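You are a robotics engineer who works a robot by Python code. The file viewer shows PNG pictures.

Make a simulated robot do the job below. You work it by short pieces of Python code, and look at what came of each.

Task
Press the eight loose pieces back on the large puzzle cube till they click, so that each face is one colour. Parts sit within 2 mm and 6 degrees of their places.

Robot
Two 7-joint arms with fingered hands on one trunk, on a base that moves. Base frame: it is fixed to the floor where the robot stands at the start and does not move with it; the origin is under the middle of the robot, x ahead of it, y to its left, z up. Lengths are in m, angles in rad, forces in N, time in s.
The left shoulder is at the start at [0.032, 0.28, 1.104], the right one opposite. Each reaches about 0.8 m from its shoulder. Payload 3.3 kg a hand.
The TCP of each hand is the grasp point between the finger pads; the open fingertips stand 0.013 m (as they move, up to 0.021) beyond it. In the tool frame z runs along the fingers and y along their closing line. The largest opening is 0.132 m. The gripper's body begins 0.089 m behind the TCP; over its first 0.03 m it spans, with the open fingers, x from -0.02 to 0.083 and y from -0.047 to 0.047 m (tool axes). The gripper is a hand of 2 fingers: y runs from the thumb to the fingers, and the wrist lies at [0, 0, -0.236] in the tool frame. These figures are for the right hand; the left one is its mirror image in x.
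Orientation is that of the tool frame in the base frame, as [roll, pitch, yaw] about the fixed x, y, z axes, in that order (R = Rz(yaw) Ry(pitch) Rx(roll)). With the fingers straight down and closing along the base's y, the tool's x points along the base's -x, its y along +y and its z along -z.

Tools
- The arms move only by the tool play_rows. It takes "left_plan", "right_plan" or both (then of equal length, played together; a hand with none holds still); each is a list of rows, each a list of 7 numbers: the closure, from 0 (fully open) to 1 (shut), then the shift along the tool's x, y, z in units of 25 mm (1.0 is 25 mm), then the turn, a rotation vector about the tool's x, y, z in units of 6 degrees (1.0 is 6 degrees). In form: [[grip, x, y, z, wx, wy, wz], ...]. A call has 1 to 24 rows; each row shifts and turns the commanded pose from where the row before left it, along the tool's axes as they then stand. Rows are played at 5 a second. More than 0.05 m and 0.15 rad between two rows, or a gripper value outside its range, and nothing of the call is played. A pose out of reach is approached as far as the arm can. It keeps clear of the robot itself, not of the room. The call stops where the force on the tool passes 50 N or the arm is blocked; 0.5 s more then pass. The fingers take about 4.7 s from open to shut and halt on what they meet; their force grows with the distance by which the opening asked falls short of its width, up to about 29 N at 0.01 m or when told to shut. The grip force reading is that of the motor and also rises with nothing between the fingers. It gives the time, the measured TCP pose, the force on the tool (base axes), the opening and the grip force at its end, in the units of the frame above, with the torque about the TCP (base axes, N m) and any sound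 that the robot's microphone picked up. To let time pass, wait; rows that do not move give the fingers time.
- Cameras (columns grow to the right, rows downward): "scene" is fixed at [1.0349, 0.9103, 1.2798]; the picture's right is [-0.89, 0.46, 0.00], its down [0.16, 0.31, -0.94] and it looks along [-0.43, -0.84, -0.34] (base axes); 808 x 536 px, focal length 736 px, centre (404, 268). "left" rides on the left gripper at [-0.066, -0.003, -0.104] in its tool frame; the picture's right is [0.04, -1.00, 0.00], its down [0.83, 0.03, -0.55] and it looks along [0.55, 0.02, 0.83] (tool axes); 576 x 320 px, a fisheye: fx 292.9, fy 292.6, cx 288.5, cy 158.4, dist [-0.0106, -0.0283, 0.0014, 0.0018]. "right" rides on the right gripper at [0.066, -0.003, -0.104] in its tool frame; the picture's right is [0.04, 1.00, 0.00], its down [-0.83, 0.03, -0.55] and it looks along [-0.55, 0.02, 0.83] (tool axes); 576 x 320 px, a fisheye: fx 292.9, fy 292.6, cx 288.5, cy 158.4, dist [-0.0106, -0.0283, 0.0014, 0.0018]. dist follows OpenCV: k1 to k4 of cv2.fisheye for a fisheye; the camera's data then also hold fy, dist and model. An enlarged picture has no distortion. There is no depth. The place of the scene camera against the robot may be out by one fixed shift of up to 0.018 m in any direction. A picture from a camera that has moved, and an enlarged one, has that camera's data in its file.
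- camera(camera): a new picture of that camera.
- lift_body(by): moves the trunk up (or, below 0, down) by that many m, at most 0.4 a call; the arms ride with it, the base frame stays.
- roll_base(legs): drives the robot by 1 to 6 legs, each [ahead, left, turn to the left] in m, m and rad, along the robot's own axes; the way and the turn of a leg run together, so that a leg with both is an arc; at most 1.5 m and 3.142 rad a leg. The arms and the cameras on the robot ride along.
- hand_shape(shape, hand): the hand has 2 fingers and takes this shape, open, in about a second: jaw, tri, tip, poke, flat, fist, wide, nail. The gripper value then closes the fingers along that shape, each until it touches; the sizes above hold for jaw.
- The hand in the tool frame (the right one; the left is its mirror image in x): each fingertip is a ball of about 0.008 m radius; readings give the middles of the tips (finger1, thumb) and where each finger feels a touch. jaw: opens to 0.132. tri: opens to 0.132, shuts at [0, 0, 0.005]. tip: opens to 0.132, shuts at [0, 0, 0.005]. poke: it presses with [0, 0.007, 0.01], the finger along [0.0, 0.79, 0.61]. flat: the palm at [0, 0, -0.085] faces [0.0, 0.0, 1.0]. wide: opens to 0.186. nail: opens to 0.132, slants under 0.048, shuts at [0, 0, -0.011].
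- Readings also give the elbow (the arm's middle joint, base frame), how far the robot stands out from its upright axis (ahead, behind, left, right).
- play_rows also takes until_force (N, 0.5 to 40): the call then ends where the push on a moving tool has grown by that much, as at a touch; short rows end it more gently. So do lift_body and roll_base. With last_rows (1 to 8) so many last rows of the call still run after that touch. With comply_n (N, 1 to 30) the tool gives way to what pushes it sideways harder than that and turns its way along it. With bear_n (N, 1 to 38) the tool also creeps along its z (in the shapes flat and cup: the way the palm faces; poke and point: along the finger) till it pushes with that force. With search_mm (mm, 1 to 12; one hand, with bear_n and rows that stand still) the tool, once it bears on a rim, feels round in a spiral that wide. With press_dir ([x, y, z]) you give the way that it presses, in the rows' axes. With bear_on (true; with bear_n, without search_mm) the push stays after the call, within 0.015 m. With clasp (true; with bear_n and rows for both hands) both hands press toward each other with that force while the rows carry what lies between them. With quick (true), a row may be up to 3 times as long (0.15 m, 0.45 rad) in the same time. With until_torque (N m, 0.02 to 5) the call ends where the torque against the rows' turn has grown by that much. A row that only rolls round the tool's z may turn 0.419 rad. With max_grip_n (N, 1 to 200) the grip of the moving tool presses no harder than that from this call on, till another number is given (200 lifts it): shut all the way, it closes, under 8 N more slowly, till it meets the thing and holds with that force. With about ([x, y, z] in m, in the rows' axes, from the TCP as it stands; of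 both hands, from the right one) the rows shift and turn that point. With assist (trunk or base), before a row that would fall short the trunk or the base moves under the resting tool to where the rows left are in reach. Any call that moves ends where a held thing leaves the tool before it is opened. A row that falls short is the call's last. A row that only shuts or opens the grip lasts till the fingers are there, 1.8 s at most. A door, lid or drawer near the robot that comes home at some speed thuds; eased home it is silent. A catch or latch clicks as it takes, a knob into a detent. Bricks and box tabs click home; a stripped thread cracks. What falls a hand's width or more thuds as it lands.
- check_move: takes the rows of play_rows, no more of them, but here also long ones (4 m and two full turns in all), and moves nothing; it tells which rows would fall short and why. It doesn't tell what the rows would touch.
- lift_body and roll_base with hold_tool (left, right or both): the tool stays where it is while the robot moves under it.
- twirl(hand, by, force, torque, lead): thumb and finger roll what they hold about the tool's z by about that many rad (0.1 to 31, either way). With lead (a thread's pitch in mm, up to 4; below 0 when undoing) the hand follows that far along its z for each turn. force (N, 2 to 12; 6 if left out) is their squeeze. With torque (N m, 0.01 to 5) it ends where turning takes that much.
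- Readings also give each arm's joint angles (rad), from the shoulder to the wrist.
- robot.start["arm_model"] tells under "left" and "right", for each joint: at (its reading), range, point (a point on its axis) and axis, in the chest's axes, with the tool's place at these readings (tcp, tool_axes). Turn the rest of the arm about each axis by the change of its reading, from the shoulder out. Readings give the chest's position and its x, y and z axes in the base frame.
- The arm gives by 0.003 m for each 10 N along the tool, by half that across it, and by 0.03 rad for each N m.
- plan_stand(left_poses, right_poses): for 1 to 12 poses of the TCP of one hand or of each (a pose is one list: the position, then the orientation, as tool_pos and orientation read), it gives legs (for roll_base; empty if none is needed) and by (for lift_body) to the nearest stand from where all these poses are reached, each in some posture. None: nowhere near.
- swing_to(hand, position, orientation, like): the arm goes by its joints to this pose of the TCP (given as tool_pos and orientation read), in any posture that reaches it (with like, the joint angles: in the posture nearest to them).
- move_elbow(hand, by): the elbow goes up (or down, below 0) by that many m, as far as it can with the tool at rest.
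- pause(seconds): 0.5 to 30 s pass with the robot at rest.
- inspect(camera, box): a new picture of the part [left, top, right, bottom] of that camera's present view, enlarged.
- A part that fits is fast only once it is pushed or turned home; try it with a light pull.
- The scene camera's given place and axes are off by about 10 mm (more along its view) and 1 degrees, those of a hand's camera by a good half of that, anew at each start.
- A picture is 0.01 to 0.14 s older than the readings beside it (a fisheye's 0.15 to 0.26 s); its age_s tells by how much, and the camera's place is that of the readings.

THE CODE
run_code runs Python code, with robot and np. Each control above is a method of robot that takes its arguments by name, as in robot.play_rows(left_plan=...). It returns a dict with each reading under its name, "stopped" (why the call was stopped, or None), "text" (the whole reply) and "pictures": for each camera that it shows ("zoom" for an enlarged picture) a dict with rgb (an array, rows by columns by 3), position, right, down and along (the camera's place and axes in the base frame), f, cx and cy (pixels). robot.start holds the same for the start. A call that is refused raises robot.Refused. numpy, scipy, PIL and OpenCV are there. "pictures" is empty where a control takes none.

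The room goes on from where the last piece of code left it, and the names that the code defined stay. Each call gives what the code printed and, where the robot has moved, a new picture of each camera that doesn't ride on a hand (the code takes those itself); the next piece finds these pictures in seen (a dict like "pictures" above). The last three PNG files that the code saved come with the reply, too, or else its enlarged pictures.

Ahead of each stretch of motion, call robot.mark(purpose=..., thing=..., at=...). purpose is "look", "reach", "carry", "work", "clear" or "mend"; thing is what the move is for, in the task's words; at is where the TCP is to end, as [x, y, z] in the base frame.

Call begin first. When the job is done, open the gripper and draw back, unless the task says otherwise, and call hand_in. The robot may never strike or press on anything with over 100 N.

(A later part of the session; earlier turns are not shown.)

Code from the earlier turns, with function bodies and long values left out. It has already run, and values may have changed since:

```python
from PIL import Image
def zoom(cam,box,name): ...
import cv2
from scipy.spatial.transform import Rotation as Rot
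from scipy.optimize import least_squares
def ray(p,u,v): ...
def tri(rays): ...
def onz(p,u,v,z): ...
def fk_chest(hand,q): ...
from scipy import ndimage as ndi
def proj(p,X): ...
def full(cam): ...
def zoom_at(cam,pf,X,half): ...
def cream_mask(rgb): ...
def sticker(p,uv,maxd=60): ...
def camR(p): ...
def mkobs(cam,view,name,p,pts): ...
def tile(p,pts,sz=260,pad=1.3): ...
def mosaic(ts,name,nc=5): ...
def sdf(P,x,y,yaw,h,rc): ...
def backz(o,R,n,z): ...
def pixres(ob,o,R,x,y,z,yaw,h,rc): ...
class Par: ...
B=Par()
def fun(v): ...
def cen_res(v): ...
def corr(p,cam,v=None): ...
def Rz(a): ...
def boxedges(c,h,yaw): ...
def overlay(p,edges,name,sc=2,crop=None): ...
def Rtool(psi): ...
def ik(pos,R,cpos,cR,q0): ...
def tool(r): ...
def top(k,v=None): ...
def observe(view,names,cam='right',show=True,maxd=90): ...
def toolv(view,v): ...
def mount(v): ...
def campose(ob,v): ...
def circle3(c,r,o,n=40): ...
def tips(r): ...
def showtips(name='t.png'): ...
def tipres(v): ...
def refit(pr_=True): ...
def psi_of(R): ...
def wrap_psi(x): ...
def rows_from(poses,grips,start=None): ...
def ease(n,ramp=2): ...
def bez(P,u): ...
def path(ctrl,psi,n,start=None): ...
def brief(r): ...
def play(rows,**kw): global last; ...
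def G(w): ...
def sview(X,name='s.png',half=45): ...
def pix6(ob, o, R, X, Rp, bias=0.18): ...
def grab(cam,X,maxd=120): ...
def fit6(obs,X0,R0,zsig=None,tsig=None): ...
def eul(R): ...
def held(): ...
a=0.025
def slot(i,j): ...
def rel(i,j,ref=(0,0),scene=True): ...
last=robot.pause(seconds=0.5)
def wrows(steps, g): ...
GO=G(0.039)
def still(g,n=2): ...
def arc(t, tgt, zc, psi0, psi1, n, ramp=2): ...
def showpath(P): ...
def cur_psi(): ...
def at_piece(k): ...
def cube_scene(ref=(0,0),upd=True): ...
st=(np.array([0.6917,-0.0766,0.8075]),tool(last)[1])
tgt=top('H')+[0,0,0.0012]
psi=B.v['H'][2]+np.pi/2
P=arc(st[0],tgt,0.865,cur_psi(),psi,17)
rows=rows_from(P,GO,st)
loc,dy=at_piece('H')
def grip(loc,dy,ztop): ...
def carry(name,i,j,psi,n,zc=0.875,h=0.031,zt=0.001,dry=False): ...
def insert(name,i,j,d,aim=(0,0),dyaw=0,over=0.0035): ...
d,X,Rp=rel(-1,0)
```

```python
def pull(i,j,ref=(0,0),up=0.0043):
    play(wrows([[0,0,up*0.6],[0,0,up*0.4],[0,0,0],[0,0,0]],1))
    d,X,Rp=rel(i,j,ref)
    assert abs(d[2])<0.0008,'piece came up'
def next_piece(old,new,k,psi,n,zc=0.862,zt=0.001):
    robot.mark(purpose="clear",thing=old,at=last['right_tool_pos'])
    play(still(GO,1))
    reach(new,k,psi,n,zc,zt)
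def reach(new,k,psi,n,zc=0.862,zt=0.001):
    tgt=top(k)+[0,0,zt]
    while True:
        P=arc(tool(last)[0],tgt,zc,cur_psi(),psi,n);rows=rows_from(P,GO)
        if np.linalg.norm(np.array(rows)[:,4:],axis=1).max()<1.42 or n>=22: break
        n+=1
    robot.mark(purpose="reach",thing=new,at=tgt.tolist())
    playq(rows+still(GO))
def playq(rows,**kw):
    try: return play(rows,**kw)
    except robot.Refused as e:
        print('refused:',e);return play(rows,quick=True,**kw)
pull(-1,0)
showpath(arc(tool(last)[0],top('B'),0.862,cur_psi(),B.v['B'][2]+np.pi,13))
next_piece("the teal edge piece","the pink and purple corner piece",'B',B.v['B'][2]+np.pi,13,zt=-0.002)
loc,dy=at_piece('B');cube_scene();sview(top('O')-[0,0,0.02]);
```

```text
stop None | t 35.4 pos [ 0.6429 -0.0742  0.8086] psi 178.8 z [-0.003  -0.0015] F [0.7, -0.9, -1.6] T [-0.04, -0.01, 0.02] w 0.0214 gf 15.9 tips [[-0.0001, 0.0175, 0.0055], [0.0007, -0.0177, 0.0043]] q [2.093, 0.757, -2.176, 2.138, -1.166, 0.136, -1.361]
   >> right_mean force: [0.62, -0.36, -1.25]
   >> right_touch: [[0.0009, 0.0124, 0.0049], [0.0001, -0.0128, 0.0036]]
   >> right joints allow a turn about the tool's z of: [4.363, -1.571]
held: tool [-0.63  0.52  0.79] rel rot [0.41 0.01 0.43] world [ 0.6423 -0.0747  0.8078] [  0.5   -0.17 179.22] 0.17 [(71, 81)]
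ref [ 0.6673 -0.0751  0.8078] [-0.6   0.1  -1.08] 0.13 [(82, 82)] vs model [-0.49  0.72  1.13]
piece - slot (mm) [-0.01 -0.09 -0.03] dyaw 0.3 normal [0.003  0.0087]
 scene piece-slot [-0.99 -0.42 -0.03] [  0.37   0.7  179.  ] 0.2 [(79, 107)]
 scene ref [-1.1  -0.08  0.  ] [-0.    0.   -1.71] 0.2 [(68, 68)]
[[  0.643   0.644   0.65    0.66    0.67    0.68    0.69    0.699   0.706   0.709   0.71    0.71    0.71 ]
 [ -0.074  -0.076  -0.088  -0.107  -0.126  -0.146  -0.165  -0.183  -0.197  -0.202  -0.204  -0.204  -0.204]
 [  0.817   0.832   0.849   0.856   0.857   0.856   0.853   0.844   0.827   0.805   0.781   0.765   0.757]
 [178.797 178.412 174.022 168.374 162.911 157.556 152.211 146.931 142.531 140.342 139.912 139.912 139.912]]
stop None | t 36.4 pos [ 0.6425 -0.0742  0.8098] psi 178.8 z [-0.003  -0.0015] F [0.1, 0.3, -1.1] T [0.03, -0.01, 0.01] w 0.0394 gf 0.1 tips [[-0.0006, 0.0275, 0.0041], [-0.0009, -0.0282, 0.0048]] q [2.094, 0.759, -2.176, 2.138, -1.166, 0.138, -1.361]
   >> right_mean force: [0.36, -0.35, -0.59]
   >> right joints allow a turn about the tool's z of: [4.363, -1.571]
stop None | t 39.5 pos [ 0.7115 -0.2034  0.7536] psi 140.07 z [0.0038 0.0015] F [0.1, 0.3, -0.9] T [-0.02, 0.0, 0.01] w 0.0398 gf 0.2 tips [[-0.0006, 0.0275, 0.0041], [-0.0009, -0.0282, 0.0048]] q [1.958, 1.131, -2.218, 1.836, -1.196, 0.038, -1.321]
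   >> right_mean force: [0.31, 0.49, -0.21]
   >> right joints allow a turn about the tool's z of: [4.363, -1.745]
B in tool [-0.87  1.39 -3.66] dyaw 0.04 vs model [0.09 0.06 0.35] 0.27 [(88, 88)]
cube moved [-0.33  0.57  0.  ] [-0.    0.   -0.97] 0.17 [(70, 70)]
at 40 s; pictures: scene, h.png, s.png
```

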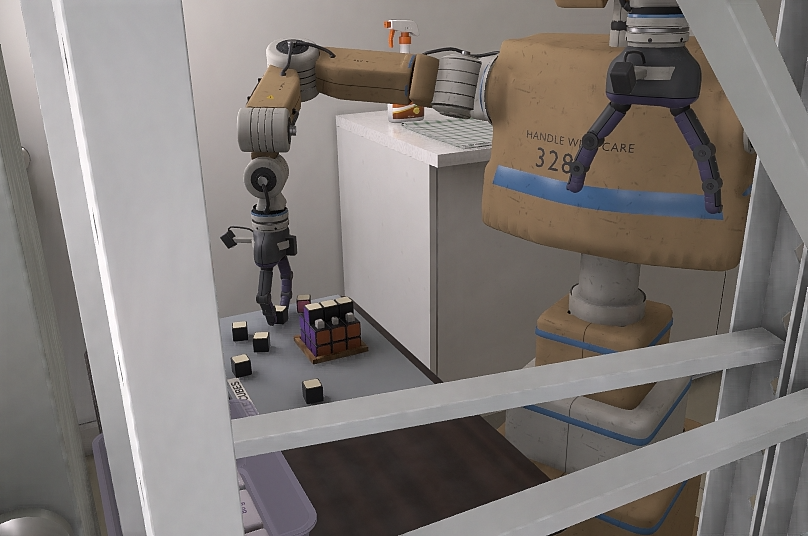

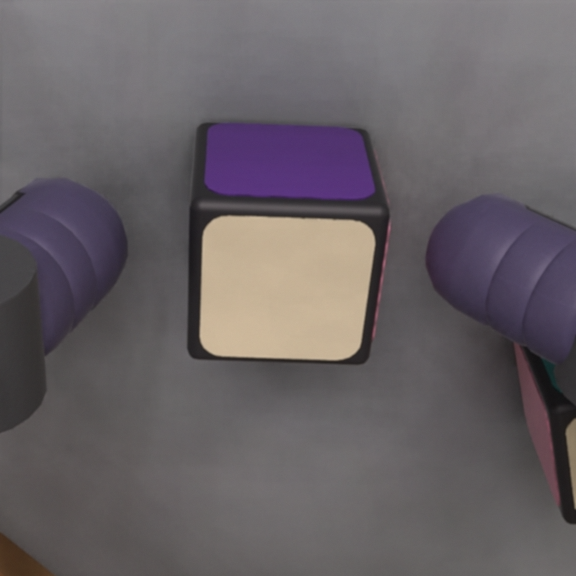

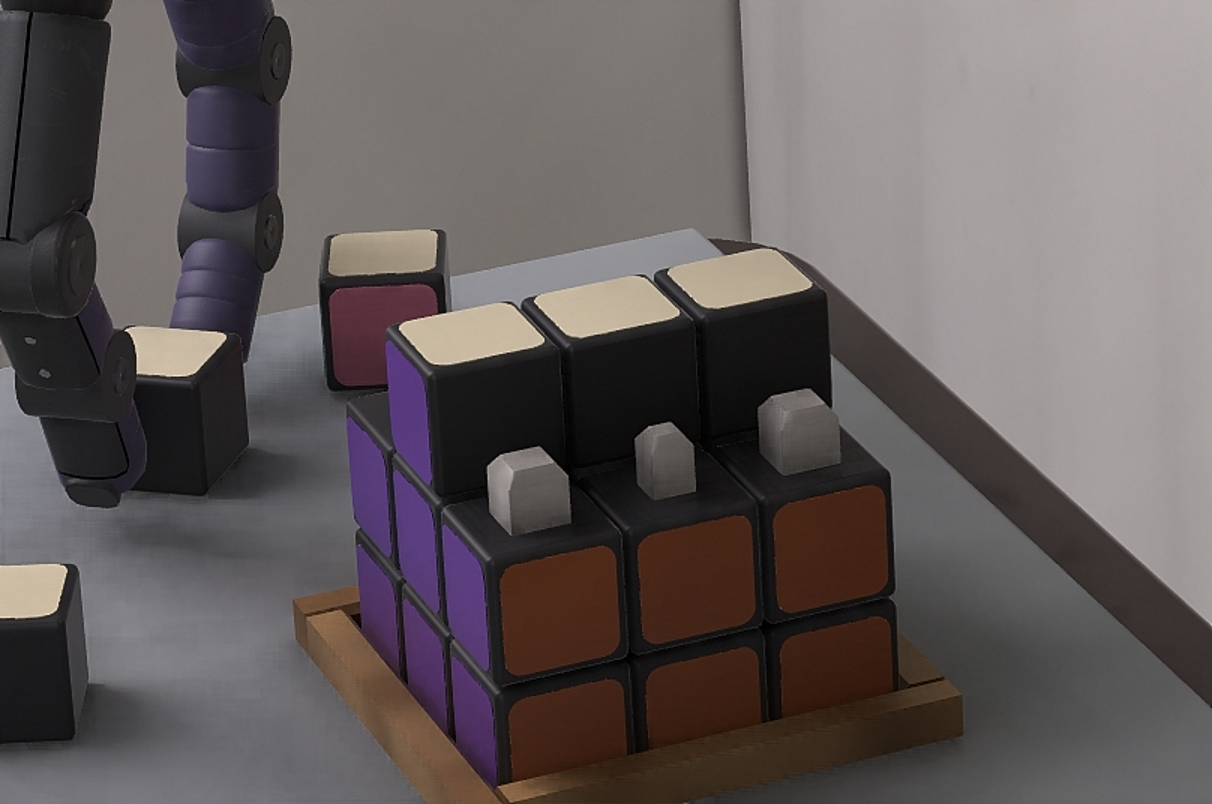

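```python
def chk(way):
    t,R=tool(last);p0=cur_psi();P=[]
    for pos,ps_ in way:
        ps_=np.radians(ps_);n=max(1,int(abs(ps_-p0)/1.0)+1)
        for u in np.arange(1,n+1)/n: P.append((t+(pos-t)*u,Rtool(p0+(ps_-p0)*u)))
        t=pos;p0=ps_
    print(len(P),robot.check_move(right_plan=rows_from(P,GO))['text'].split('right fingertips')[0])
up=np.array([0,0,0.03])
for nm,way in dict(A248=[(top('A'),248)],A_112=[(top('A'),-112)],A68=[(top('A'),68),(slot(-1,-1)+up,269),(slot(-1,-1),269)],A68m=[(top('A'),68),(slot(-1,-1)+up,-91),(slot(-1,-1),-91)],
    G263=[(top('G'),263)],G_97=[(top('G'),-97)],G83=[(top('G'),83),(slot(1,1)+up,269),(slot(1,1),269)],G83m=[(top('G'),83),(slot(1,1)+up,-91),(slot(1,1),-91)],E=[(top('E'),180)],E0=[(top('E'),0),(slot(-1,1),-91)]).items():
    print(nm,end=' ');chk(way)
cR=np.array(last['chest axes']).T;cpos=np.array(last['chest position']);qn=np.array(last['right_joint angles'])
for nm,pos,ps_ in [('A',top('A'),248),('A',top('A'),-112),('sA',slot(-1,-1),269),('sA',slot(-1,-1),-91),('G',top('G'),263),('G',top('G'),-97),('sG',slot(1,1),269),('sG',slot(1,1),-91)]:
    q0=qn.copy();q0[6]=np.clip(q0[6]-np.radians(ps_-140),-2.9,2.9)
    q,e,m=ik(pos,Rtool(np.radians(ps_)),cpos,cR,q0);print(nm,ps_,q.round(2),round(e,2),m.min().round(2))
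```

```text
A248 2 right hand would fall short: row 2 (row 2: joint 3, 7 at its end (1 is at the shoulder); short by 0.004 m and 0.105 rad; another posture of the arm reaches the last pose; with assist the robot looks for a place from which the rows are in reach)

A_112 5 right hand would fall short: row 5 (row 5: joint 5, 7 at its end (1 is at the shoulder); short by 0.002 m and 0.087 rad; another posture of the arm reaches the last pose; with assist the robot looks for a place from which the rows are in reach)

A68 7 every row is in reach

A68m 6 right hand would fall short: row 5, 6 (row 5: joint 5, 7 at its end (1 is at the shoulder); short by 0.013 m and 0.244 rad; another posture of the arm reaches the last pose; with assist the robot looks for a place from which the rows are in reach)

G263 3 every row is in reach

G_97 5 every row is in reach

G83 6 every row is in reach

G83m 6 right hand would fall short: row 5, 6 (row 5: joint 5, 7 at its end (1 is at the shoulder); short by 0.005 m and 0.087 rad; another posture of the arm reaches the last pose; with assist the robot looks for a place from which the rows are in reach)

E 1 every row is in reach

E0 5 right hand would fall short: row 5 (row 5: joint 5, 7 at its end (1 is at the shoulder); short by 0.024 m and 0.209 rad; another posture of the arm reaches the last pose; with assist the robot looks for a place from which the rows are in reach)

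A 248 [ 2.24  1.16 -2.57  2.14 -1.12 -0.04 -3.  ] 1.5 0.0
A -112 [ 1.32  1.36 -1.39  1.99 -1.47 -0.08  3.  ] 1.5 0.0
sA 269 [ 2.11  0.84 -2.2   2.16 -1.18  0.12 -3.  ] 0.01 0.0
sA -91 [ 1.76  0.97 -1.73  1.99 -1.47  0.1   3.  ] 3.39 0.0
G 263 [ 1.89  0.13 -2.47  1.18 -0.83  0.54 -3.  ] 0.01 0.0
G -97 [ 1.68  0.22 -1.93  0.97 -1.31  0.23  2.92] 0.01 0.08
sG 269 [ 2.23  0.49 -2.55  1.87 -0.8   0.32 -3.  ] 0.02 0.0
sG -91 [ 1.77  0.73 -1.75  1.71 -1.47  0.11  3.  ] 1.18 0.0
at 40 s; pictures: scene
```

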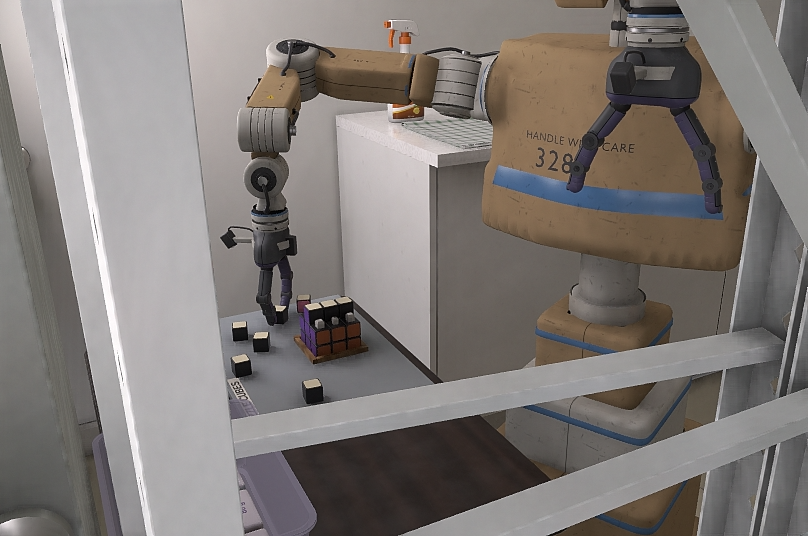

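```python
t,R=tool(last);Xb=t+R@loc;psi=B.v['B'][2]+np.pi/2
tgt=Xb+[0,0,0.0018]
P=arc(t,tgt,0.784,cur_psi(),psi,16,ramp=1);showpath(P)
robot.mark(purpose="mend",thing="the pink and purple corner piece",at=tgt.tolist())
playq(rows_from(P,GO)+still(GO))
loc,dy=at_piece('B')
```

```text
[[  0.711   0.711   0.711   0.711   0.711   0.711   0.711   0.711   0.711   0.71    0.71    0.71    0.71    0.71    0.71    0.71 ]
 [ -0.203  -0.203  -0.203  -0.203  -0.204  -0.204  -0.204  -0.204  -0.204  -0.204  -0.204  -0.204  -0.204  -0.204  -0.204  -0.204]
 [  0.76    0.771   0.776   0.779   0.78    0.781   0.782   0.782   0.782   0.782   0.781   0.78    0.778   0.774   0.765   0.759]
 [140.065 137.378 131.034 124.148 117.141 110.094 103.03   95.959  88.886  81.816  74.754  67.714  60.734  54.004  49.912  49.912]]
stop None | t 43.5 pos [ 0.7088 -0.2055  0.7585] psi 49.94 z [0.0008 0.0019] F [-0.2, -1.2, -0.9] T [-0.01, -0.04, 0.04] w 0.0398 gf 0.1 tips [[-0.0006, 0.0275, 0.0041], [-0.0009, -0.0282, 0.0048]] q [1.892, 1.159, -2.093, 1.84, -1.271, 0.024, 0.241]
   >> right_mean force: [0.02, 0.08, -0.23]
   >> right joints allow a turn about the tool's z of: [2.793, -3.316]
B in tool [-0.41  1.    1.8 ] dyaw 0.11 vs model [-1.53 -0.56 -0.19] 0.19 [(81, 81)]
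at 44 s; pictures: scene, h.png
```

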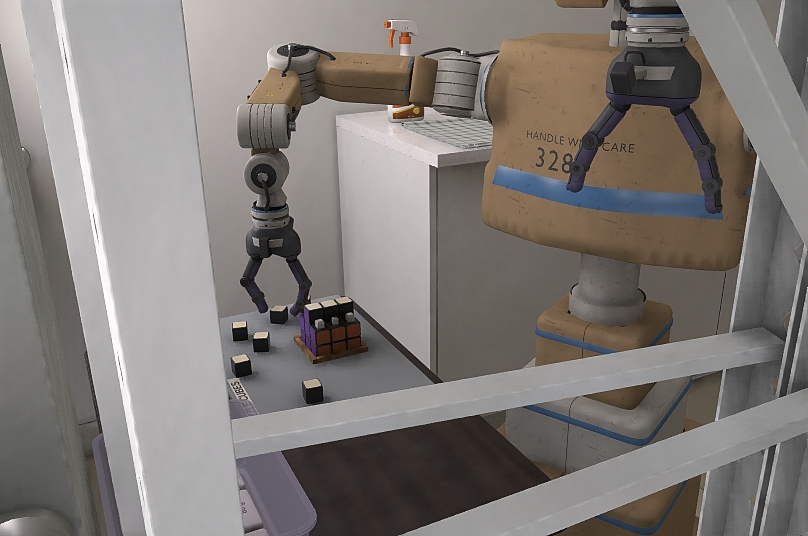

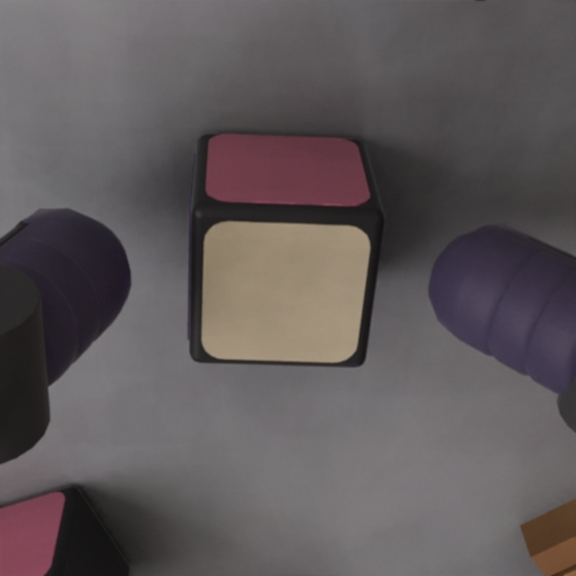

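```python
PLACED=[(0,0),(1,0),(-1,0)];LOOSE=list('ACDEG')
def contour_model(n=7):
    h,rc=B.v['st'];P=[];N=[]
    for k in range(4):
        Rk=Rz(k*np.pi/2)
        for u in np.linspace(-(h-rc),h-rc,n): P.append(Rk@[h,u,0]);N.append(Rk@[1,0,0])
        for an in (np.pi/6,np.pi/3):
            nn=np.array([np.cos(an),np.sin(an),0]);P.append(Rk@([h-rc,h-rc,0]+rc*nn));N.append(Rk@nn)
    return np.array(P),np.array(N)
CP,CN=contour_model()
SIDES=dict(purple=0,orange=1,teal=2,pink=3)
def stickers(x,hp):
    # x: cube x,y,yaw | tool shift,turn | held shift,turn
    Oc=np.r_[x[:2],B.v['zO']];Ro=Rz(x[2]);S=[]
    for i,j in PLACED: S.append((f'top{i}{j}','cream',Oc+Ro@[i*a,j*a,0],Ro))
    for col,k in SIDES.items():
        if col=='purple': continue
        Rs=Ro@Rz(k*np.pi/2)
        for j in(-1,0,1): S.append((col+str(j),col,Oc+Rs@[a+HS,j*a,-a-HS],Rs@Rot.from_euler('y',np.pi/2).as_matrix()))
    for k in LOOSE: S.append((k,'cream',top(k),Rz(B.v[k][2])))
    if hp is not None: S.append(('held','cream',hp[0]+x[9:12],Rot.from_rotvec(x[12:15]).as_matrix()@hp[1]))
    return S
HS=0.0123
def colok(c,col):
    R,G_,Bl=c.T
    if col=='cream': return (R>85)&(G_>0.8*R)&(R-Bl>15)
    if col=='pink': return (R>70)&(R>1.35*G_)&(Bl>G_)&(R>1.15*Bl)
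    if col=='orange': return (R>55)&(R>1.35*G_)&(Bl<G_+3)
    if col=='teal': return (G_>45)&(G_>1.4*R)
def hitbox(o,P,c,R,h):
    o2=R.T@(o-c);D=(P-o)@R;t1=(-h-o2)/D;t2=(h-o2)/D
    tn=np.minimum(t1,t2).max(1);tf=np.maximum(t1,t2).min(1);return (tn<tf)&(tn<1)
def estimate(ij=None,hp='held',upd=True,draw=True,Xc=None):
    t,R=tool(last)
    if isinstance(hp,str): hp=held()
    pcs={c:corr(full(c),c) for c in('right','scene')};ims=[]
    ims.append(('scene',zoom_at('scene',pcs['scene'],top('O')-[0,0,0.008],45)))
    Xc=top('O') if ij is None else (slot(*ij)+top('O'))/2
    ims.append(('right',zoom_at('right',pcs['right'],Xc,110)))
    if hp is not None: ims.append(('right',zoom_at('right',pcs['right'],hp[0],50)))
    for k in LOOSE:
        u,v=proj(pcs['right'],top(k))[0]
        if 15<u<560 and 15<v<305: ims.append(('right',zoom_at('right',pcs['right'],top(k),46)))
    tc,Rm=mount(B.v);sc=pcs['scene']
    def cam(c,x):
        if c=='scene': return sc['position'],camR(sc)
        R2=Rot.from_rotvec(x[6:9]).as_matrix()@R;return t+x[3:6]+R2@tc,R2@Rm
    def pj(p,oR,P):
        c=(P-oR[0])@oR[1];return np.c_[p['cx']+p['f']*c[:,0]/c[:,2],p['cy']+p['f']*c[:,1]/c[:,2]]
    x0=np.r_[B.v['O'],np.zeros(12)];sig=np.array([.002,.002,.02]+[.001]*3+[.002,.002,.003]+[.003]*3+[.05]*3);x=x0.copy()
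    for rng,fs in((0.0025,3),(0.0012,1),(0.0005,0.5),(0.0004,0.4)):
        M=[];S=stickers(x,hp)
        for ii,(c,p) in enumerate(ims):
            oR=cam(c,x);rgb=p['rgb'].astype(float);H,W=rgb.shape[:2]
            for si,(nm,col,C,Rs) in enumerate(S):
                vd=oR[0]-C;dist=np.linalg.norm(vd)
                if vd@Rs[:,2]/dist<0.15 or -vd@oR[1][:,2]<0.02: continue
                P=CP@Rs.T+C;uv=pj(p,oR,P);tg=pj(p,oR,P+1e-4*np.cross(Rs[:,2],CN@Rs.T))-uv
                nn=np.c_[tg[:,1],-tg[:,0]];nn/=np.linalg.norm(nn,axis=1)[:,None];nn*=np.sign(np.sum(nn*(pj(p,oR,P+1e-4*CN@Rs.T)-uv),1))[:,None]
                L=max(2.0,rng*p['f']/dist);ok=(uv[:,0]>L+4)&(uv[:,0]<W-L-5)&(uv[:,1]>L+4)&(uv[:,1]<H-L-5)
                if hp is not None and nm!='held': ok&=~hitbox(oR[0],P,S[-1][2]-S[-1][3][:,2]*0.0122,S[-1][3],0.013)
                ss=np.arange(-L-3,L+3.01,0.25);idx=[];q=[]
                for m in np.where(ok)[0]:
                    pr_=np.stack([ndi.map_coordinates(rgb[...,ch],[uv[m,1]+ss*nn[m,1],uv[m,0]+ss*nn[m,0]],order=1) for ch in range(3)],1)
                    g=pr_[:,1 if col=='teal' else 0];dg=-ndi.gaussian_filter1d(g,3,order=1);j=12+np.argmax(dg[12:-12])
                    if j==12 or j==len(g)-13: continue
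                    ci,co=pr_[j-12:j-8].mean(0),pr_[j+8:j+12].mean(0);ch=1 if col=='teal' else 0
                    if not colok(ci,col) or co[ch]>0.7*ci[ch] or co[2]-co[1]>11: continue
                    s_=ss[j]+0.25*0.5*(dg[j-1]-dg[j+1])/(dg[j-1]-2*dg[j]+dg[j+1]);idx.append(m);q.append(uv[m]+(s_-0.2)*nn[m])
                if len(idx)>=4: M.append((ii,si,np.array(idx),np.array(q),nn[idx]))
        def res(x):
            S=stickers(x,hp);cs={c:cam(c,x) for c in pcs}
            return [np.sum((pj(ims[ii][1],cs[ims[ii][0]],CP[idx]@S[si][3].T+S[si][2])-q)*nn,1) for ii,si,idx,q,nn in M]
        r=least_squares(lambda x:np.concatenate(res(x)+[(x-x0)/sig*0.7]),x,x_scale=sig,loss='cauchy',f_scale=fs);x=r.x
    S=stickers(x,hp);sd=np.sqrt(np.diag(np.linalg.inv(r.jac.T@r.jac+np.diag(0.1/sig**2))))*0.7
    print(' used:',' '.join(f"{ims[m[0]][0][0]}:{S[m[1]][0]}({len(e)},{np.median(np.abs(e)):.2f})" for m,e in zip(M,res(x))))
    print(' cube moved',((x-x0)[:2]*1000).round(2),'yaw',np.degrees(x[2]).round(2),'tool corr',(x[3:6]*1000).round(2),x[6:9])
    if upd: B.v['O']=x[:3].copy()
    for ii,nm,s_ in((0,'s.png',1.5),(1,'h.png',1.5)):
        im=cv2.resize(ims[ii][1]['rgb'],None,fx=s_,fy=s_,interpolation=cv2.INTER_CUBIC)
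        if draw:
            for m in M:
                if m[0]==ii:
                    for u in (m[3]+.5)*s_-.5: cv2.circle(im,(int(round(u[0])),int(round(u[1]))),1,(0,255,0),-1)
        Image.fromarray(im).save(nm)
    global TRUE;TRUE=t+x[3:6]
    if hp is None: return
    X,Rp=S[-1][2:];Ro=Rz(x[2]);d=Ro.T@(X-np.r_[x[:2],B.v['zO']])-[ij[0]*a,ij[1]*a,0];nz=Ro.T@Rp[:,2]
    dy=(eul(Rp)[2]-np.degrees(x[2])+45)%90-45
    print(' piece-slot mm',(d*1000).round(2),'bottom',((d-nz*0.0245)[:2]*1000).round(2),'dyaw',round(dy,2),'tilt deg',np.degrees(nz[:2]).round(2))
    return d,dy
grip(loc,dy,0.0018)
carry("the pink and purple corner piece",1,-1,B.v['O'][2]+np.pi/2,13,zc=0.862)
d,dy=estimate((1,-1))
```

```text
stop None | t 44.8 pos [ 0.7096 -0.2052  0.7597] psi 49.94 z [0.0008 0.0019] F [0.1, -0.5, 0.5] T [0.04, -0.03, -0.01] w 0.0211 gf 16.3 tips [[0.0008, 0.0184, 0.0048], [0.0002, -0.0184, 0.0044]] q [1.892, 1.159, -2.091, 1.843, -1.272, 0.024, 0.243]
   >> right_mean force: [-0.17, -0.06, 0.13]
   >> right_touch: [[-0.0004, 0.0135, 0.0048], [-0.0001, -0.0117, 0.0043]]
   >> right joints allow a turn about the tool's z of: [2.793, -3.316]
stop None | t 47.9 pos [ 0.6916 -0.1008  0.8384] psi 88.78 z [-0.0016 -0.002 ] F [-0.1, 0.5, 0.1] T [0.03, 0.05, 0.01] w 0.0212 gf 16.3 tips [[0.0008, 0.0184, 0.0048], [-0.0002, -0.0173, 0.0043]] q [2.154, 0.829, -2.168, 1.953, -1.264, 0.248, -0.04]
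   >> right_mean force: [-0.07, 0.65, -0.25]
   >> right_touch: [[0.0014, 0.0131, 0.0052], [0.0006, -0.0122, 0.0036]]
   >> right joints allow a turn about the tool's z of: [2.967, -2.967]
held: tool [-0.23  1.25  0.94] rel rot [-2.41 -0.25 -0.17] world [ 0.6904 -0.1005  0.8375] [-2.32 -0.14 88.62] 0.17 [(70, 81)]
 used: s:top00(25,0.28) s:top10(24,0.13) s:top-10(28,0.19) s:orange-1(34,1.16) s:orange0(33,0.74) s:orange1(30,0.66) s:A(10,0.32) s:D(17,0.30) s:held(25,0.27) r:top00(5,0.22) r:pink-1(36,0.19) r:pink0(36,0.26) r:pink1(36,0.26) r:G(36,0.15) r:held(32,0.24) r:top00(5,0.05) r:held(33,0.26) r:D(36,0.15) r:E(36,0.16) r:G(36,0.13)
 cube moved [-0.05 -0.06] yaw -0.84 tool corr [ 0.29  1.56 -0.52] [0.0007 0.0027 0.0025]
 piece-slot mm [-1.36  1.44 30.58] bottom [-0.38  1.37] dyaw -0.44 tilt deg [-2.29  0.15]
at 48 s; pictures: scene, s.png, h.png
```

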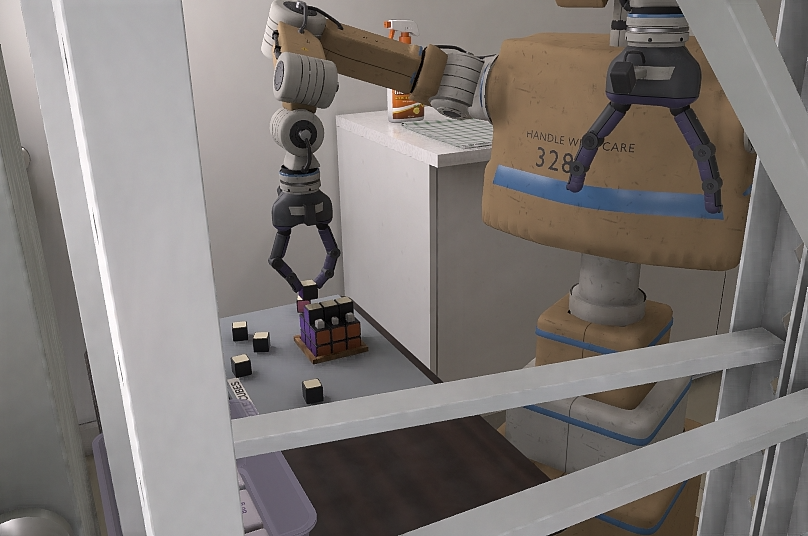

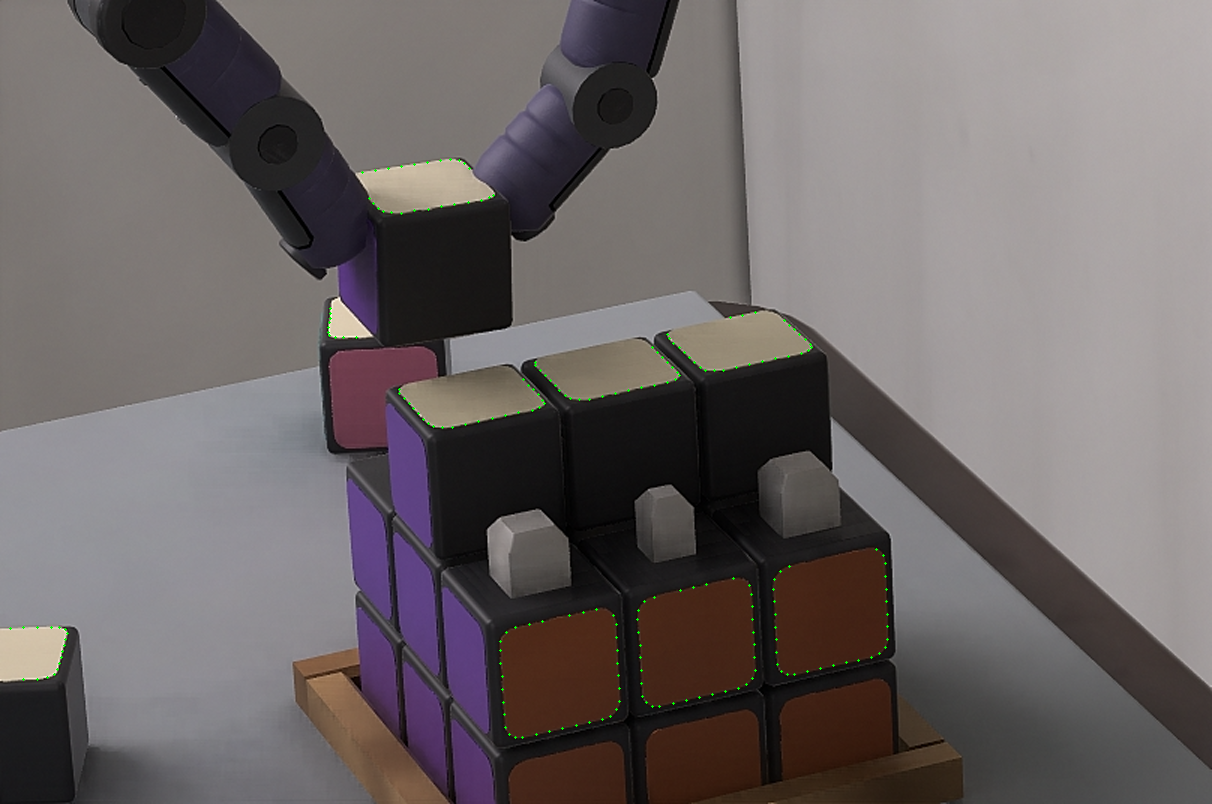

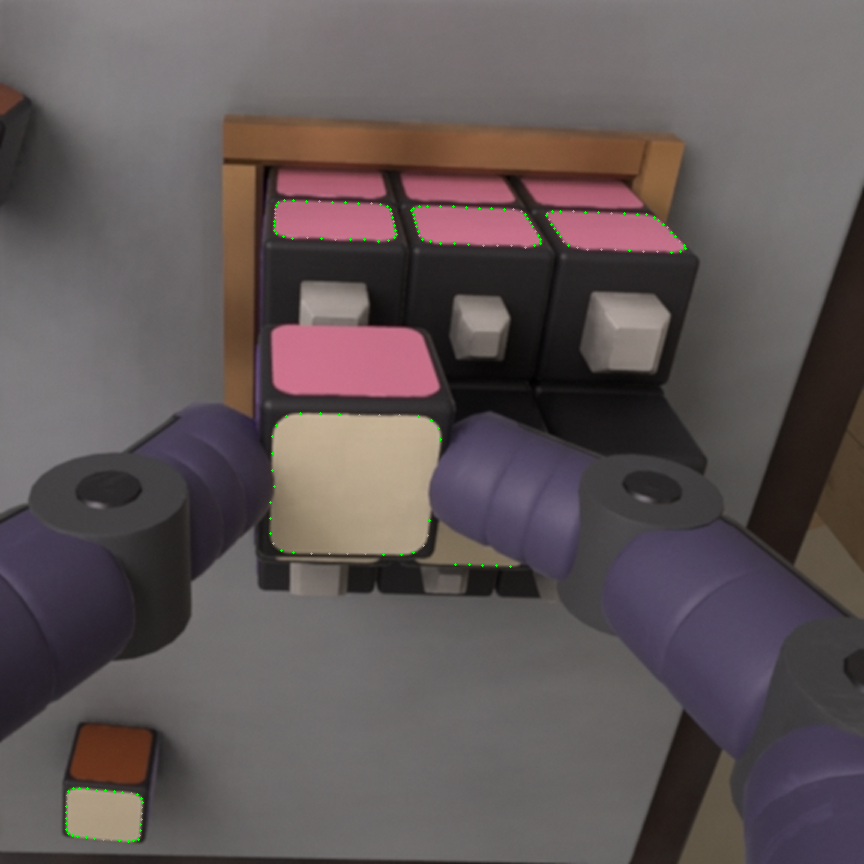

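```python
def lower_rows(d,dy,tilt,aim,w,g=1,nstill=2):
    t,R=tool(last);Ro=Rz(B.v['O'][2]);c=Ro@np.r_[np.array(aim)-d[:2],0]
    R2=Rot.from_rotvec(Ro@np.radians([tilt[1],-tilt[0],-dy])).as_matrix()@R
    return rows_from([(t+c-[0,0,z_],R2) for z_ in np.cumsum(w)],g)+still(g,nstill)
def insert(name,i,j,d,dy,tilt,aim=(0,0),over=0.0035):
    robot.mark(purpose="work",thing=name,at=slot(i,j).tolist())
    w=np.array([2.5,3,4,4,3.5,3,3,3,2,1.5,1.5,1.3,1.2]);w=w/w.sum()*(d[2]+over)
    play(lower_rows(d,dy,tilt,aim,w),until_force=10)
insert("the pink and purple corner piece",1,-1,d,dy,(-2.29,0.15),aim=(0,-0.0003))
d,dy=estimate((1,-1))
```

```text
stop None | t 51.1 pos [ 0.6928 -0.1025  0.8074] psi 89.77 z [-0.0406  0.0032] F [2.7, -0.8, 7.4] T [-0.01, -0.01, -0.02] w 0.0214 gf 16.0 tips [[0.0, 0.0179, 0.0037], [-0.0002, -0.0173, 0.0043]] q [2.061, 0.827, -2.187, 1.887, -1.21, 0.223, -0.108]
   >> right_mean force: [2.0, -0.7, 7.69]
   >> right_touch: [[0.0002, 0.0134, 0.0042], [-0.0005, -0.0117, 0.0046]]
   >> right joints allow a turn about the tool's z of: [3.142, -2.967]
   >> heard: snap
held: tool [-0.2   1.06  0.12] rel rot [-2.38 -0.1  -0.24] world [ 0.6917 -0.1023  0.8073] [-0.05 -0.26 89.51] 0.16 [(74, 82)]
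 used: s:top00(28,0.22) s:top10(36,0.23) s:top-10(28,0.30) s:orange-1(31,0.83) s:orange0(33,0.79) s:orange1(24,0.30) s:A(15,0.17) s:D(17,0.23) s:held(22,0.13) r:top00(30,0.45) r:top10(34,0.15) r:top-10(10,0.65) r:pink-1(36,0.21) r:pink0(36,0.31) r:pink1(36,0.22) r:G(25,0.22) r:held(33,0.12) r:top00(10,0.80) r:top10(21,0.42) r:pink0(4,3.08) r:held(33,0.10) r:D(36,0.22) r:E(36,0.33) r:G(36,0.13)
 cube moved [-0.02  0.07] yaw -0.91 tool corr [ 0.16  1.85 -0.49] [ 0.0011  0.0024 -0.0022]
 piece-slot mm [-0.04  0.09  0.23] bottom [-0.05  0.21] dyaw 0.28 tilt deg [ 0.01 -0.28]
at 51 s; pictures: scene, s.png, h.png
```

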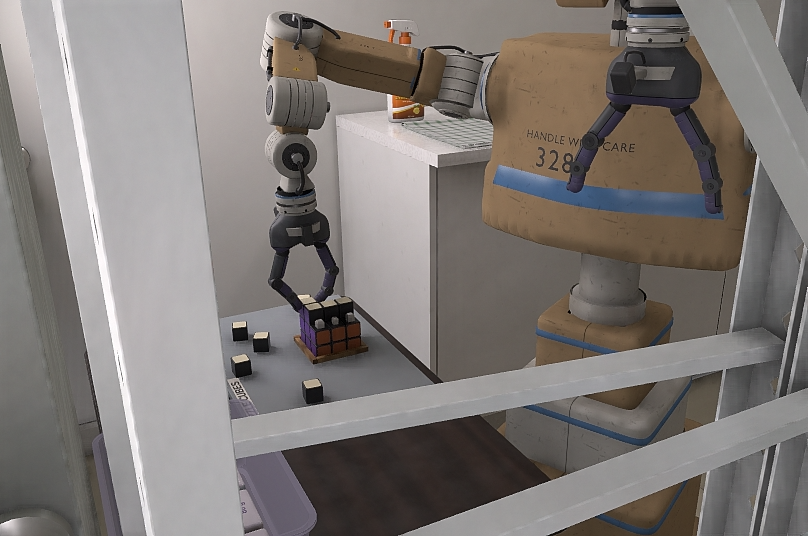

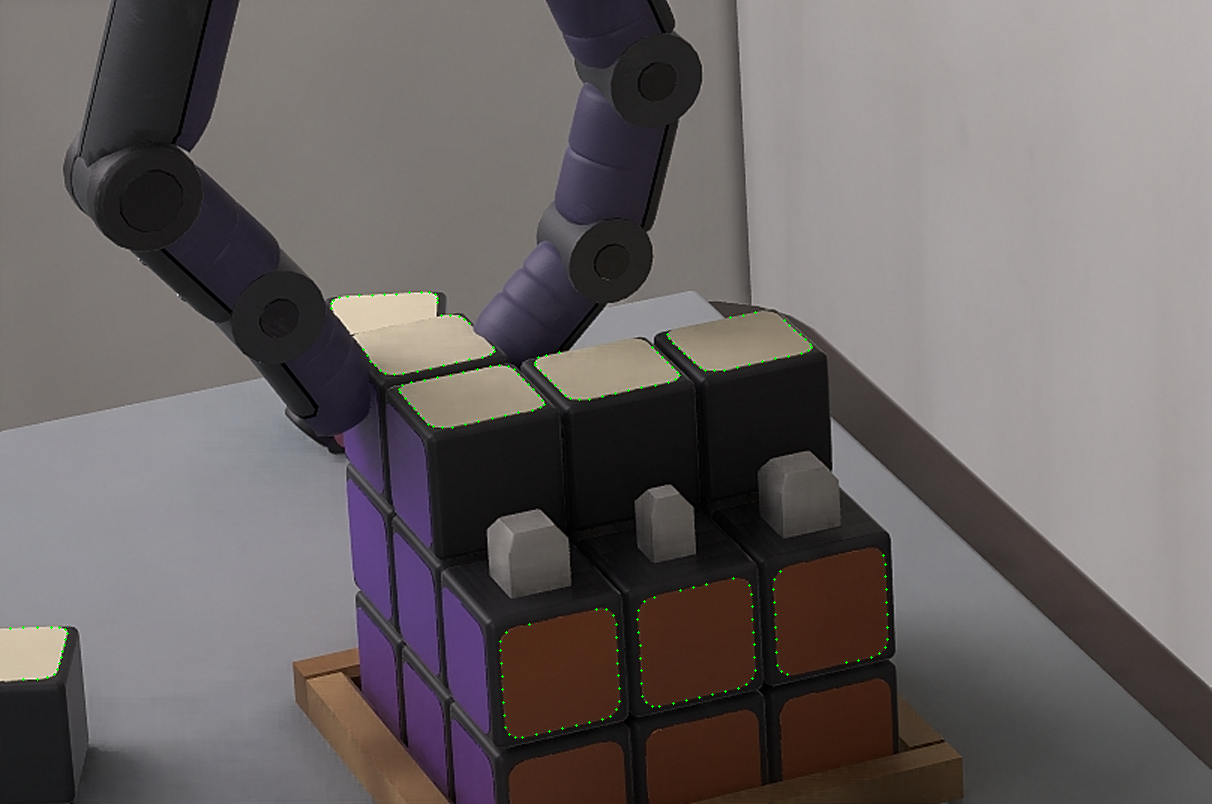

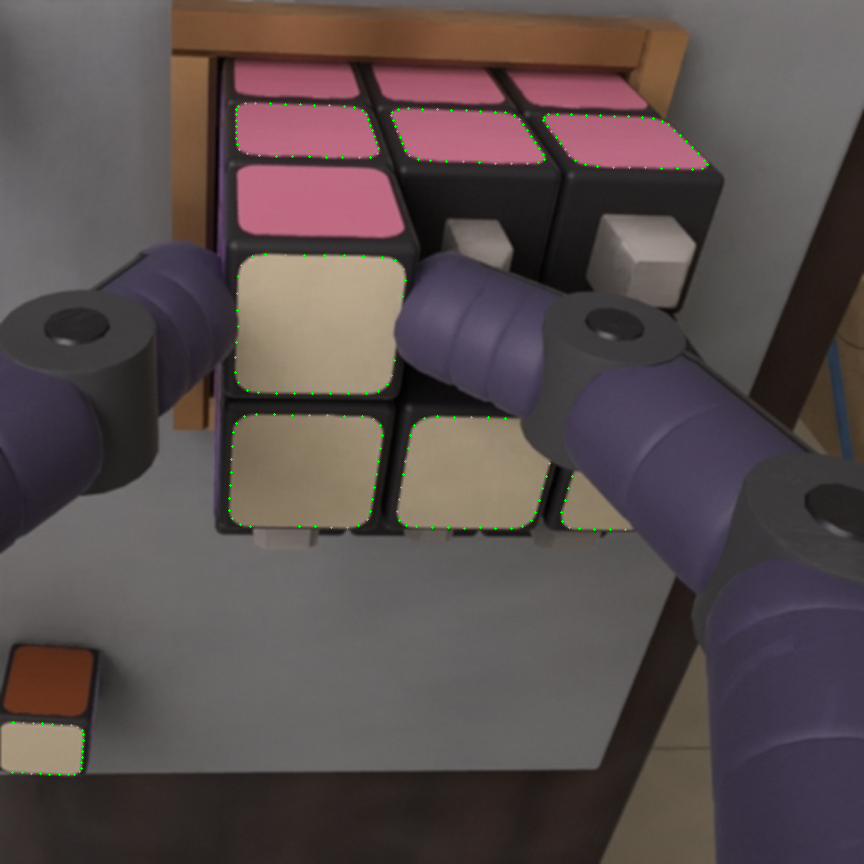

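```python
def pull(i,j,up=0.0043):
    play(wrows([[0,0,up*0.6],[0,0,up*0.4],[0,0,0],[0,0,0]],1))
    X,Rp=held();ref=(i,0)
    ob,p,pts=grab('right',slot(*ref));XO,RO,e,n=fit6([ob],slot(*ref),Rz(B.v['O'][2]))
    dz=(X-XO)@Rp[:,2];print('step to neighbour mm',round(dz*1000,2),'neighbour tilt',np.degrees(RO[:2,2]).round(2),'piece tilt',np.degrees(Rp[:2,2]).round(2),e,n)
    assert abs(dz)<0.0007,'piece came up'
pull(1,-1,0.0047)
PLACED.append((1,-1))
next_piece("the pink and purple corner piece","the teal and pink corner piece",'A',B.v['A'][2]+np.pi/2,12,zt=0.0017)
loc,dy=at_piece('A');cube_scene();sview(top('O')-[0,0,0.02]);
```

```text
stop None | t 52.1 pos [ 0.6924 -0.1011  0.8085] psi 89.65 z [-0.0426  0.0033] F [0.6, -0.2, -0.1] T [0.02, -0.03, -0.04] w 0.0213 gf 16.6 tips [[-0.0002, 0.0177, 0.0049], [-0.0002, -0.0173, 0.0043]] q [2.065, 0.827, -2.183, 1.888, -1.215, 0.229, -0.108]
   >> right_mean force: [0.69, -0.01, -0.88]
   >> right_touch: [[-0.0002, 0.0127, 0.0036], [0.0, -0.0116, 0.0038]]
   >> right joints allow a turn about the tool's z of: [3.142, -2.967]
held: tool [-0.3   1.03  1.03] rel rot [-2.52  0.15 -0.23] world [ 0.6913 -0.1008  0.8075] [-0.08 -0.01 89.42] 0.2 [(70, 81)]
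step to neighbour mm 0.23 neighbour tilt [-0.24  0.26] piece tilt [-0.08 -0.01] 0.21 [(76, 76)]
stop None | t 53.1 pos [ 0.6924 -0.1012  0.8089] psi 89.65 z [-0.0426  0.0033] F [0.5, -0.1, 0.2] T [0.0, 0.01, -0.02] w 0.0397 gf 0.0 tips [[0.0008, 0.0267, 0.0044], [0.0003, -0.0289, 0.0043]] q [2.066, 0.827, -2.183, 1.888, -1.215, 0.23, -0.108]
   >> right_mean force: [0.17, -0.21, -0.43]
   >> right joints allow a turn about the tool's z of: [3.142, -2.967]
stop None | t 56.0 pos [ 0.654  -0.2293  0.7589] psi 67.81 z [-0.0006 -0.003 ] F [-0.1, -0.8, 0.2] T [0.04, 0.01, -0.02] w 0.0401 gf 0.1 tips [[-0.0003, 0.0279, 0.005], [0.0003, -0.0289, 0.0043]] q [2.068, 1.302, -2.288, 2.101, -1.265, -0.051, 0.019]
   >> right_mean force: [-0.13, 0.45, 0.15]
   >> right joints allow a turn about the tool's z of: [2.967, -2.967]
A in tool [-0.54  0.18  1.6 ] dyaw 0.12 vs model [-1.98 -0.89  0.4 ] 0.22 [(81, 81)]
cube moved [ 0.22 -0.45  0.  ] [ 0.    0.   -1.25] 0.19 [(95, 95)]
at 56 s; pictures: scene, h.png, s.png
```

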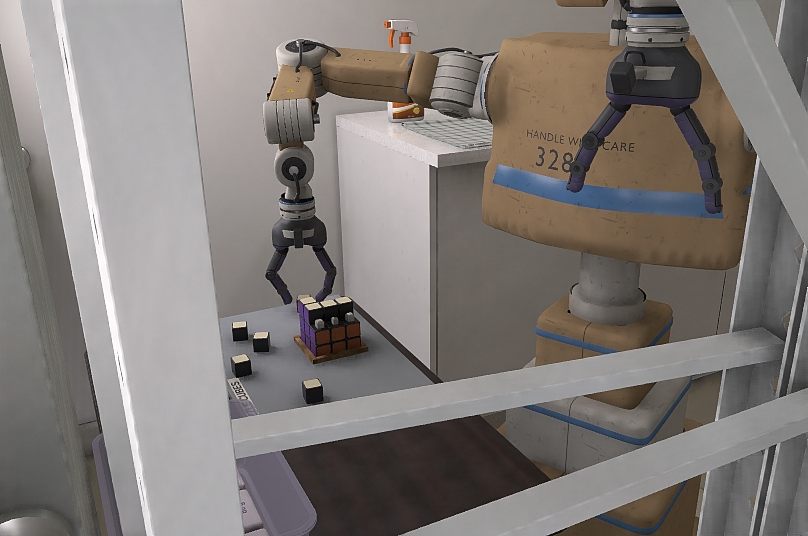

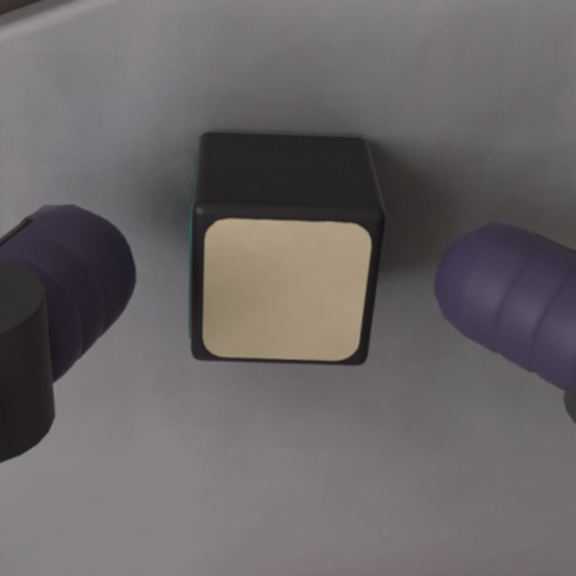

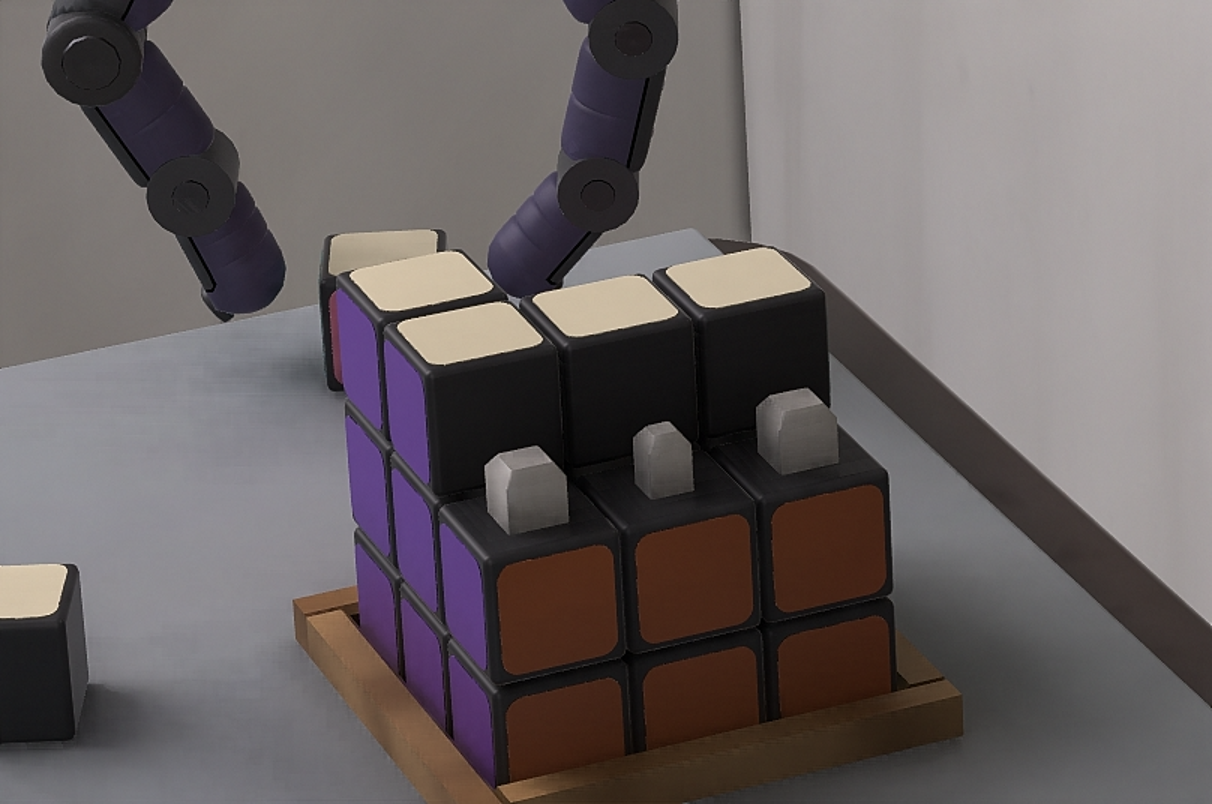

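```python
def wrap_psi(x): return (x+1.0)%(2*np.pi)-1.0
def carry(name,i,j,psi,n,zc=0.862,h=0.031,zt=0.001,off=(0,0)):
    t,R=tool(last);S=slot(i,j);tgt=S+[off[0],off[1],h+zt]
    P=arc(t,tgt,zc,cur_psi(),psi,n);rows=rows_from(P,1)
    txt=robot.check_move(right_plan=rows)['text'];print(txt.split('\n')[0],np.abs(np.array(rows)).max(0))
    assert txt.startswith('every row')
    robot.mark(purpose="carry",thing=name,at=(S+[0,0,zt]).tolist())
    playq(rows+still(1))
showpath(arc(tool(last)[0],slot(-1,-1)+[0,0,0.032],0.862,cur_psi(),B.v['O'][2]+1.5*np.pi,22))
grip(loc,dy,0.0016);LOOSE.remove('A')
carry("the teal and pink corner piece",-1,-1,B.v['O'][2]+1.5*np.pi,22)
d,dy=estimate((-1,-1))
```

```text
[[  0.654   0.654   0.654   0.654   0.653   0.652   0.652   0.651   0.65    0.65    0.649   0.648   0.647   0.647   0.646   0.645   0.644   0.644   0.643
    0.642   0.642   0.642]
 [ -0.229  -0.229  -0.228  -0.225  -0.219  -0.213  -0.206  -0.198  -0.19   -0.182  -0.174  -0.166  -0.157  -0.149  -0.141  -0.133  -0.125  -0.118  -0.111
   -0.104  -0.101  -0.1  ]
 [  0.766   0.781   0.803   0.821   0.833   0.841   0.846   0.85    0.853   0.855   0.857   0.858   0.859   0.859   0.859   0.859   0.858   0.857   0.856
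    0.852   0.846   0.839]
 [ 67.815  67.815  69.316  76.067  86.082  97.226 108.736 120.371 132.047 143.733 155.421 167.112 178.81  190.522 202.257 214.025 225.837 237.703 249.627
  261.553 268.63  268.75 ]]
stop None | t 57.3 pos [ 0.6542 -0.2291  0.7592] psi 67.82 z [ 0.0003 -0.0034] F [0.2, -0.5, -1.1] T [0.0, 0.02, 0.04] w 0.0207 gf 15.8 tips [[-0.0002, 0.0167, 0.0053], [0.0001, -0.0187, 0.0043]] q [2.07, 1.302, -2.288, 2.101, -1.265, -0.051, 0.019]
   >> right_mean force: [0.36, 0.05, 0.52]
   >> right_touch: [[-0.0004, 0.0118, 0.0047], [0.0001, -0.0132, 0.0046]]
   >> right joints allow a turn about the tool's z of: [2.967, -2.967]
every row is in reach [1.     0.2966 0.3277 0.8684 0.0152 0.0286 1.9867]
refused: row 5 steps farther than a row can; nothing moved
stop None | t 62.3 pos [ 0.6425 -0.0993  0.8387] psi 268.64 z [-0.0025  0.0041] F [0.5, -0.2, -0.4] T [0.01, 0.04, 0.01] w 0.0206 gf 15.8 tips [[-0.0002, 0.0167, 0.0053], [-0.0005, -0.0177, 0.0041]] q [2.22, 0.85, -2.196, 2.196, -1.218, 0.213, -2.972]
   >> right_mean force: [0.23, -0.22, 0.47]
   >> right_touch: [[0.0001, 0.0123, 0.0053], [0.0004, -0.0128, 0.0042]]
   >> right joints allow a turn about the tool's z of: [5.934, 0.0]
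held: tool [-0.13  0.22  1.15] rel rot [-0.18 -0.19  0.12] world [ 0.6427 -0.0994  0.8375] [ -0.33   0.04 -91.24] 0.16 [(70, 81)]
 used: s:top00(25,0.46) s:top10(36,0.11) s:top-10(23,0.31) s:top1-1(34,0.49) s:orange-1(34,0.92) s:orange0(36,1.00) s:orange1(36,0.95) s:D(17,0.23) s:held(31,0.22) r:top00(36,0.17) r:top10(36,0.18) r:top-10(30,0.08) r:top1-1(33,0.22) r:C(14,0.59) r:D(12,0.45) r:held(32,0.33) r:held(32,0.15) r:C(36,0.25) r:D(21,0.12) r:top10(15,0.35) r:top1-1(5,0.39) r:C(18,0.13) r:D(36,0.37) r:E(36,0.19)
 cube moved [-0.13 -0.26] yaw -1.0 tool corr [-0.38  0.39 -0.28] [-0.0007 -0.0011  0.0032]
 piece-slot mm [ 0.28  1.54 30.72] bottom [0.15 1.61] dyaw -0.08 tilt deg [ 0.3  -0.17]
at 62 s; pictures: scene, s.png, h.png
```

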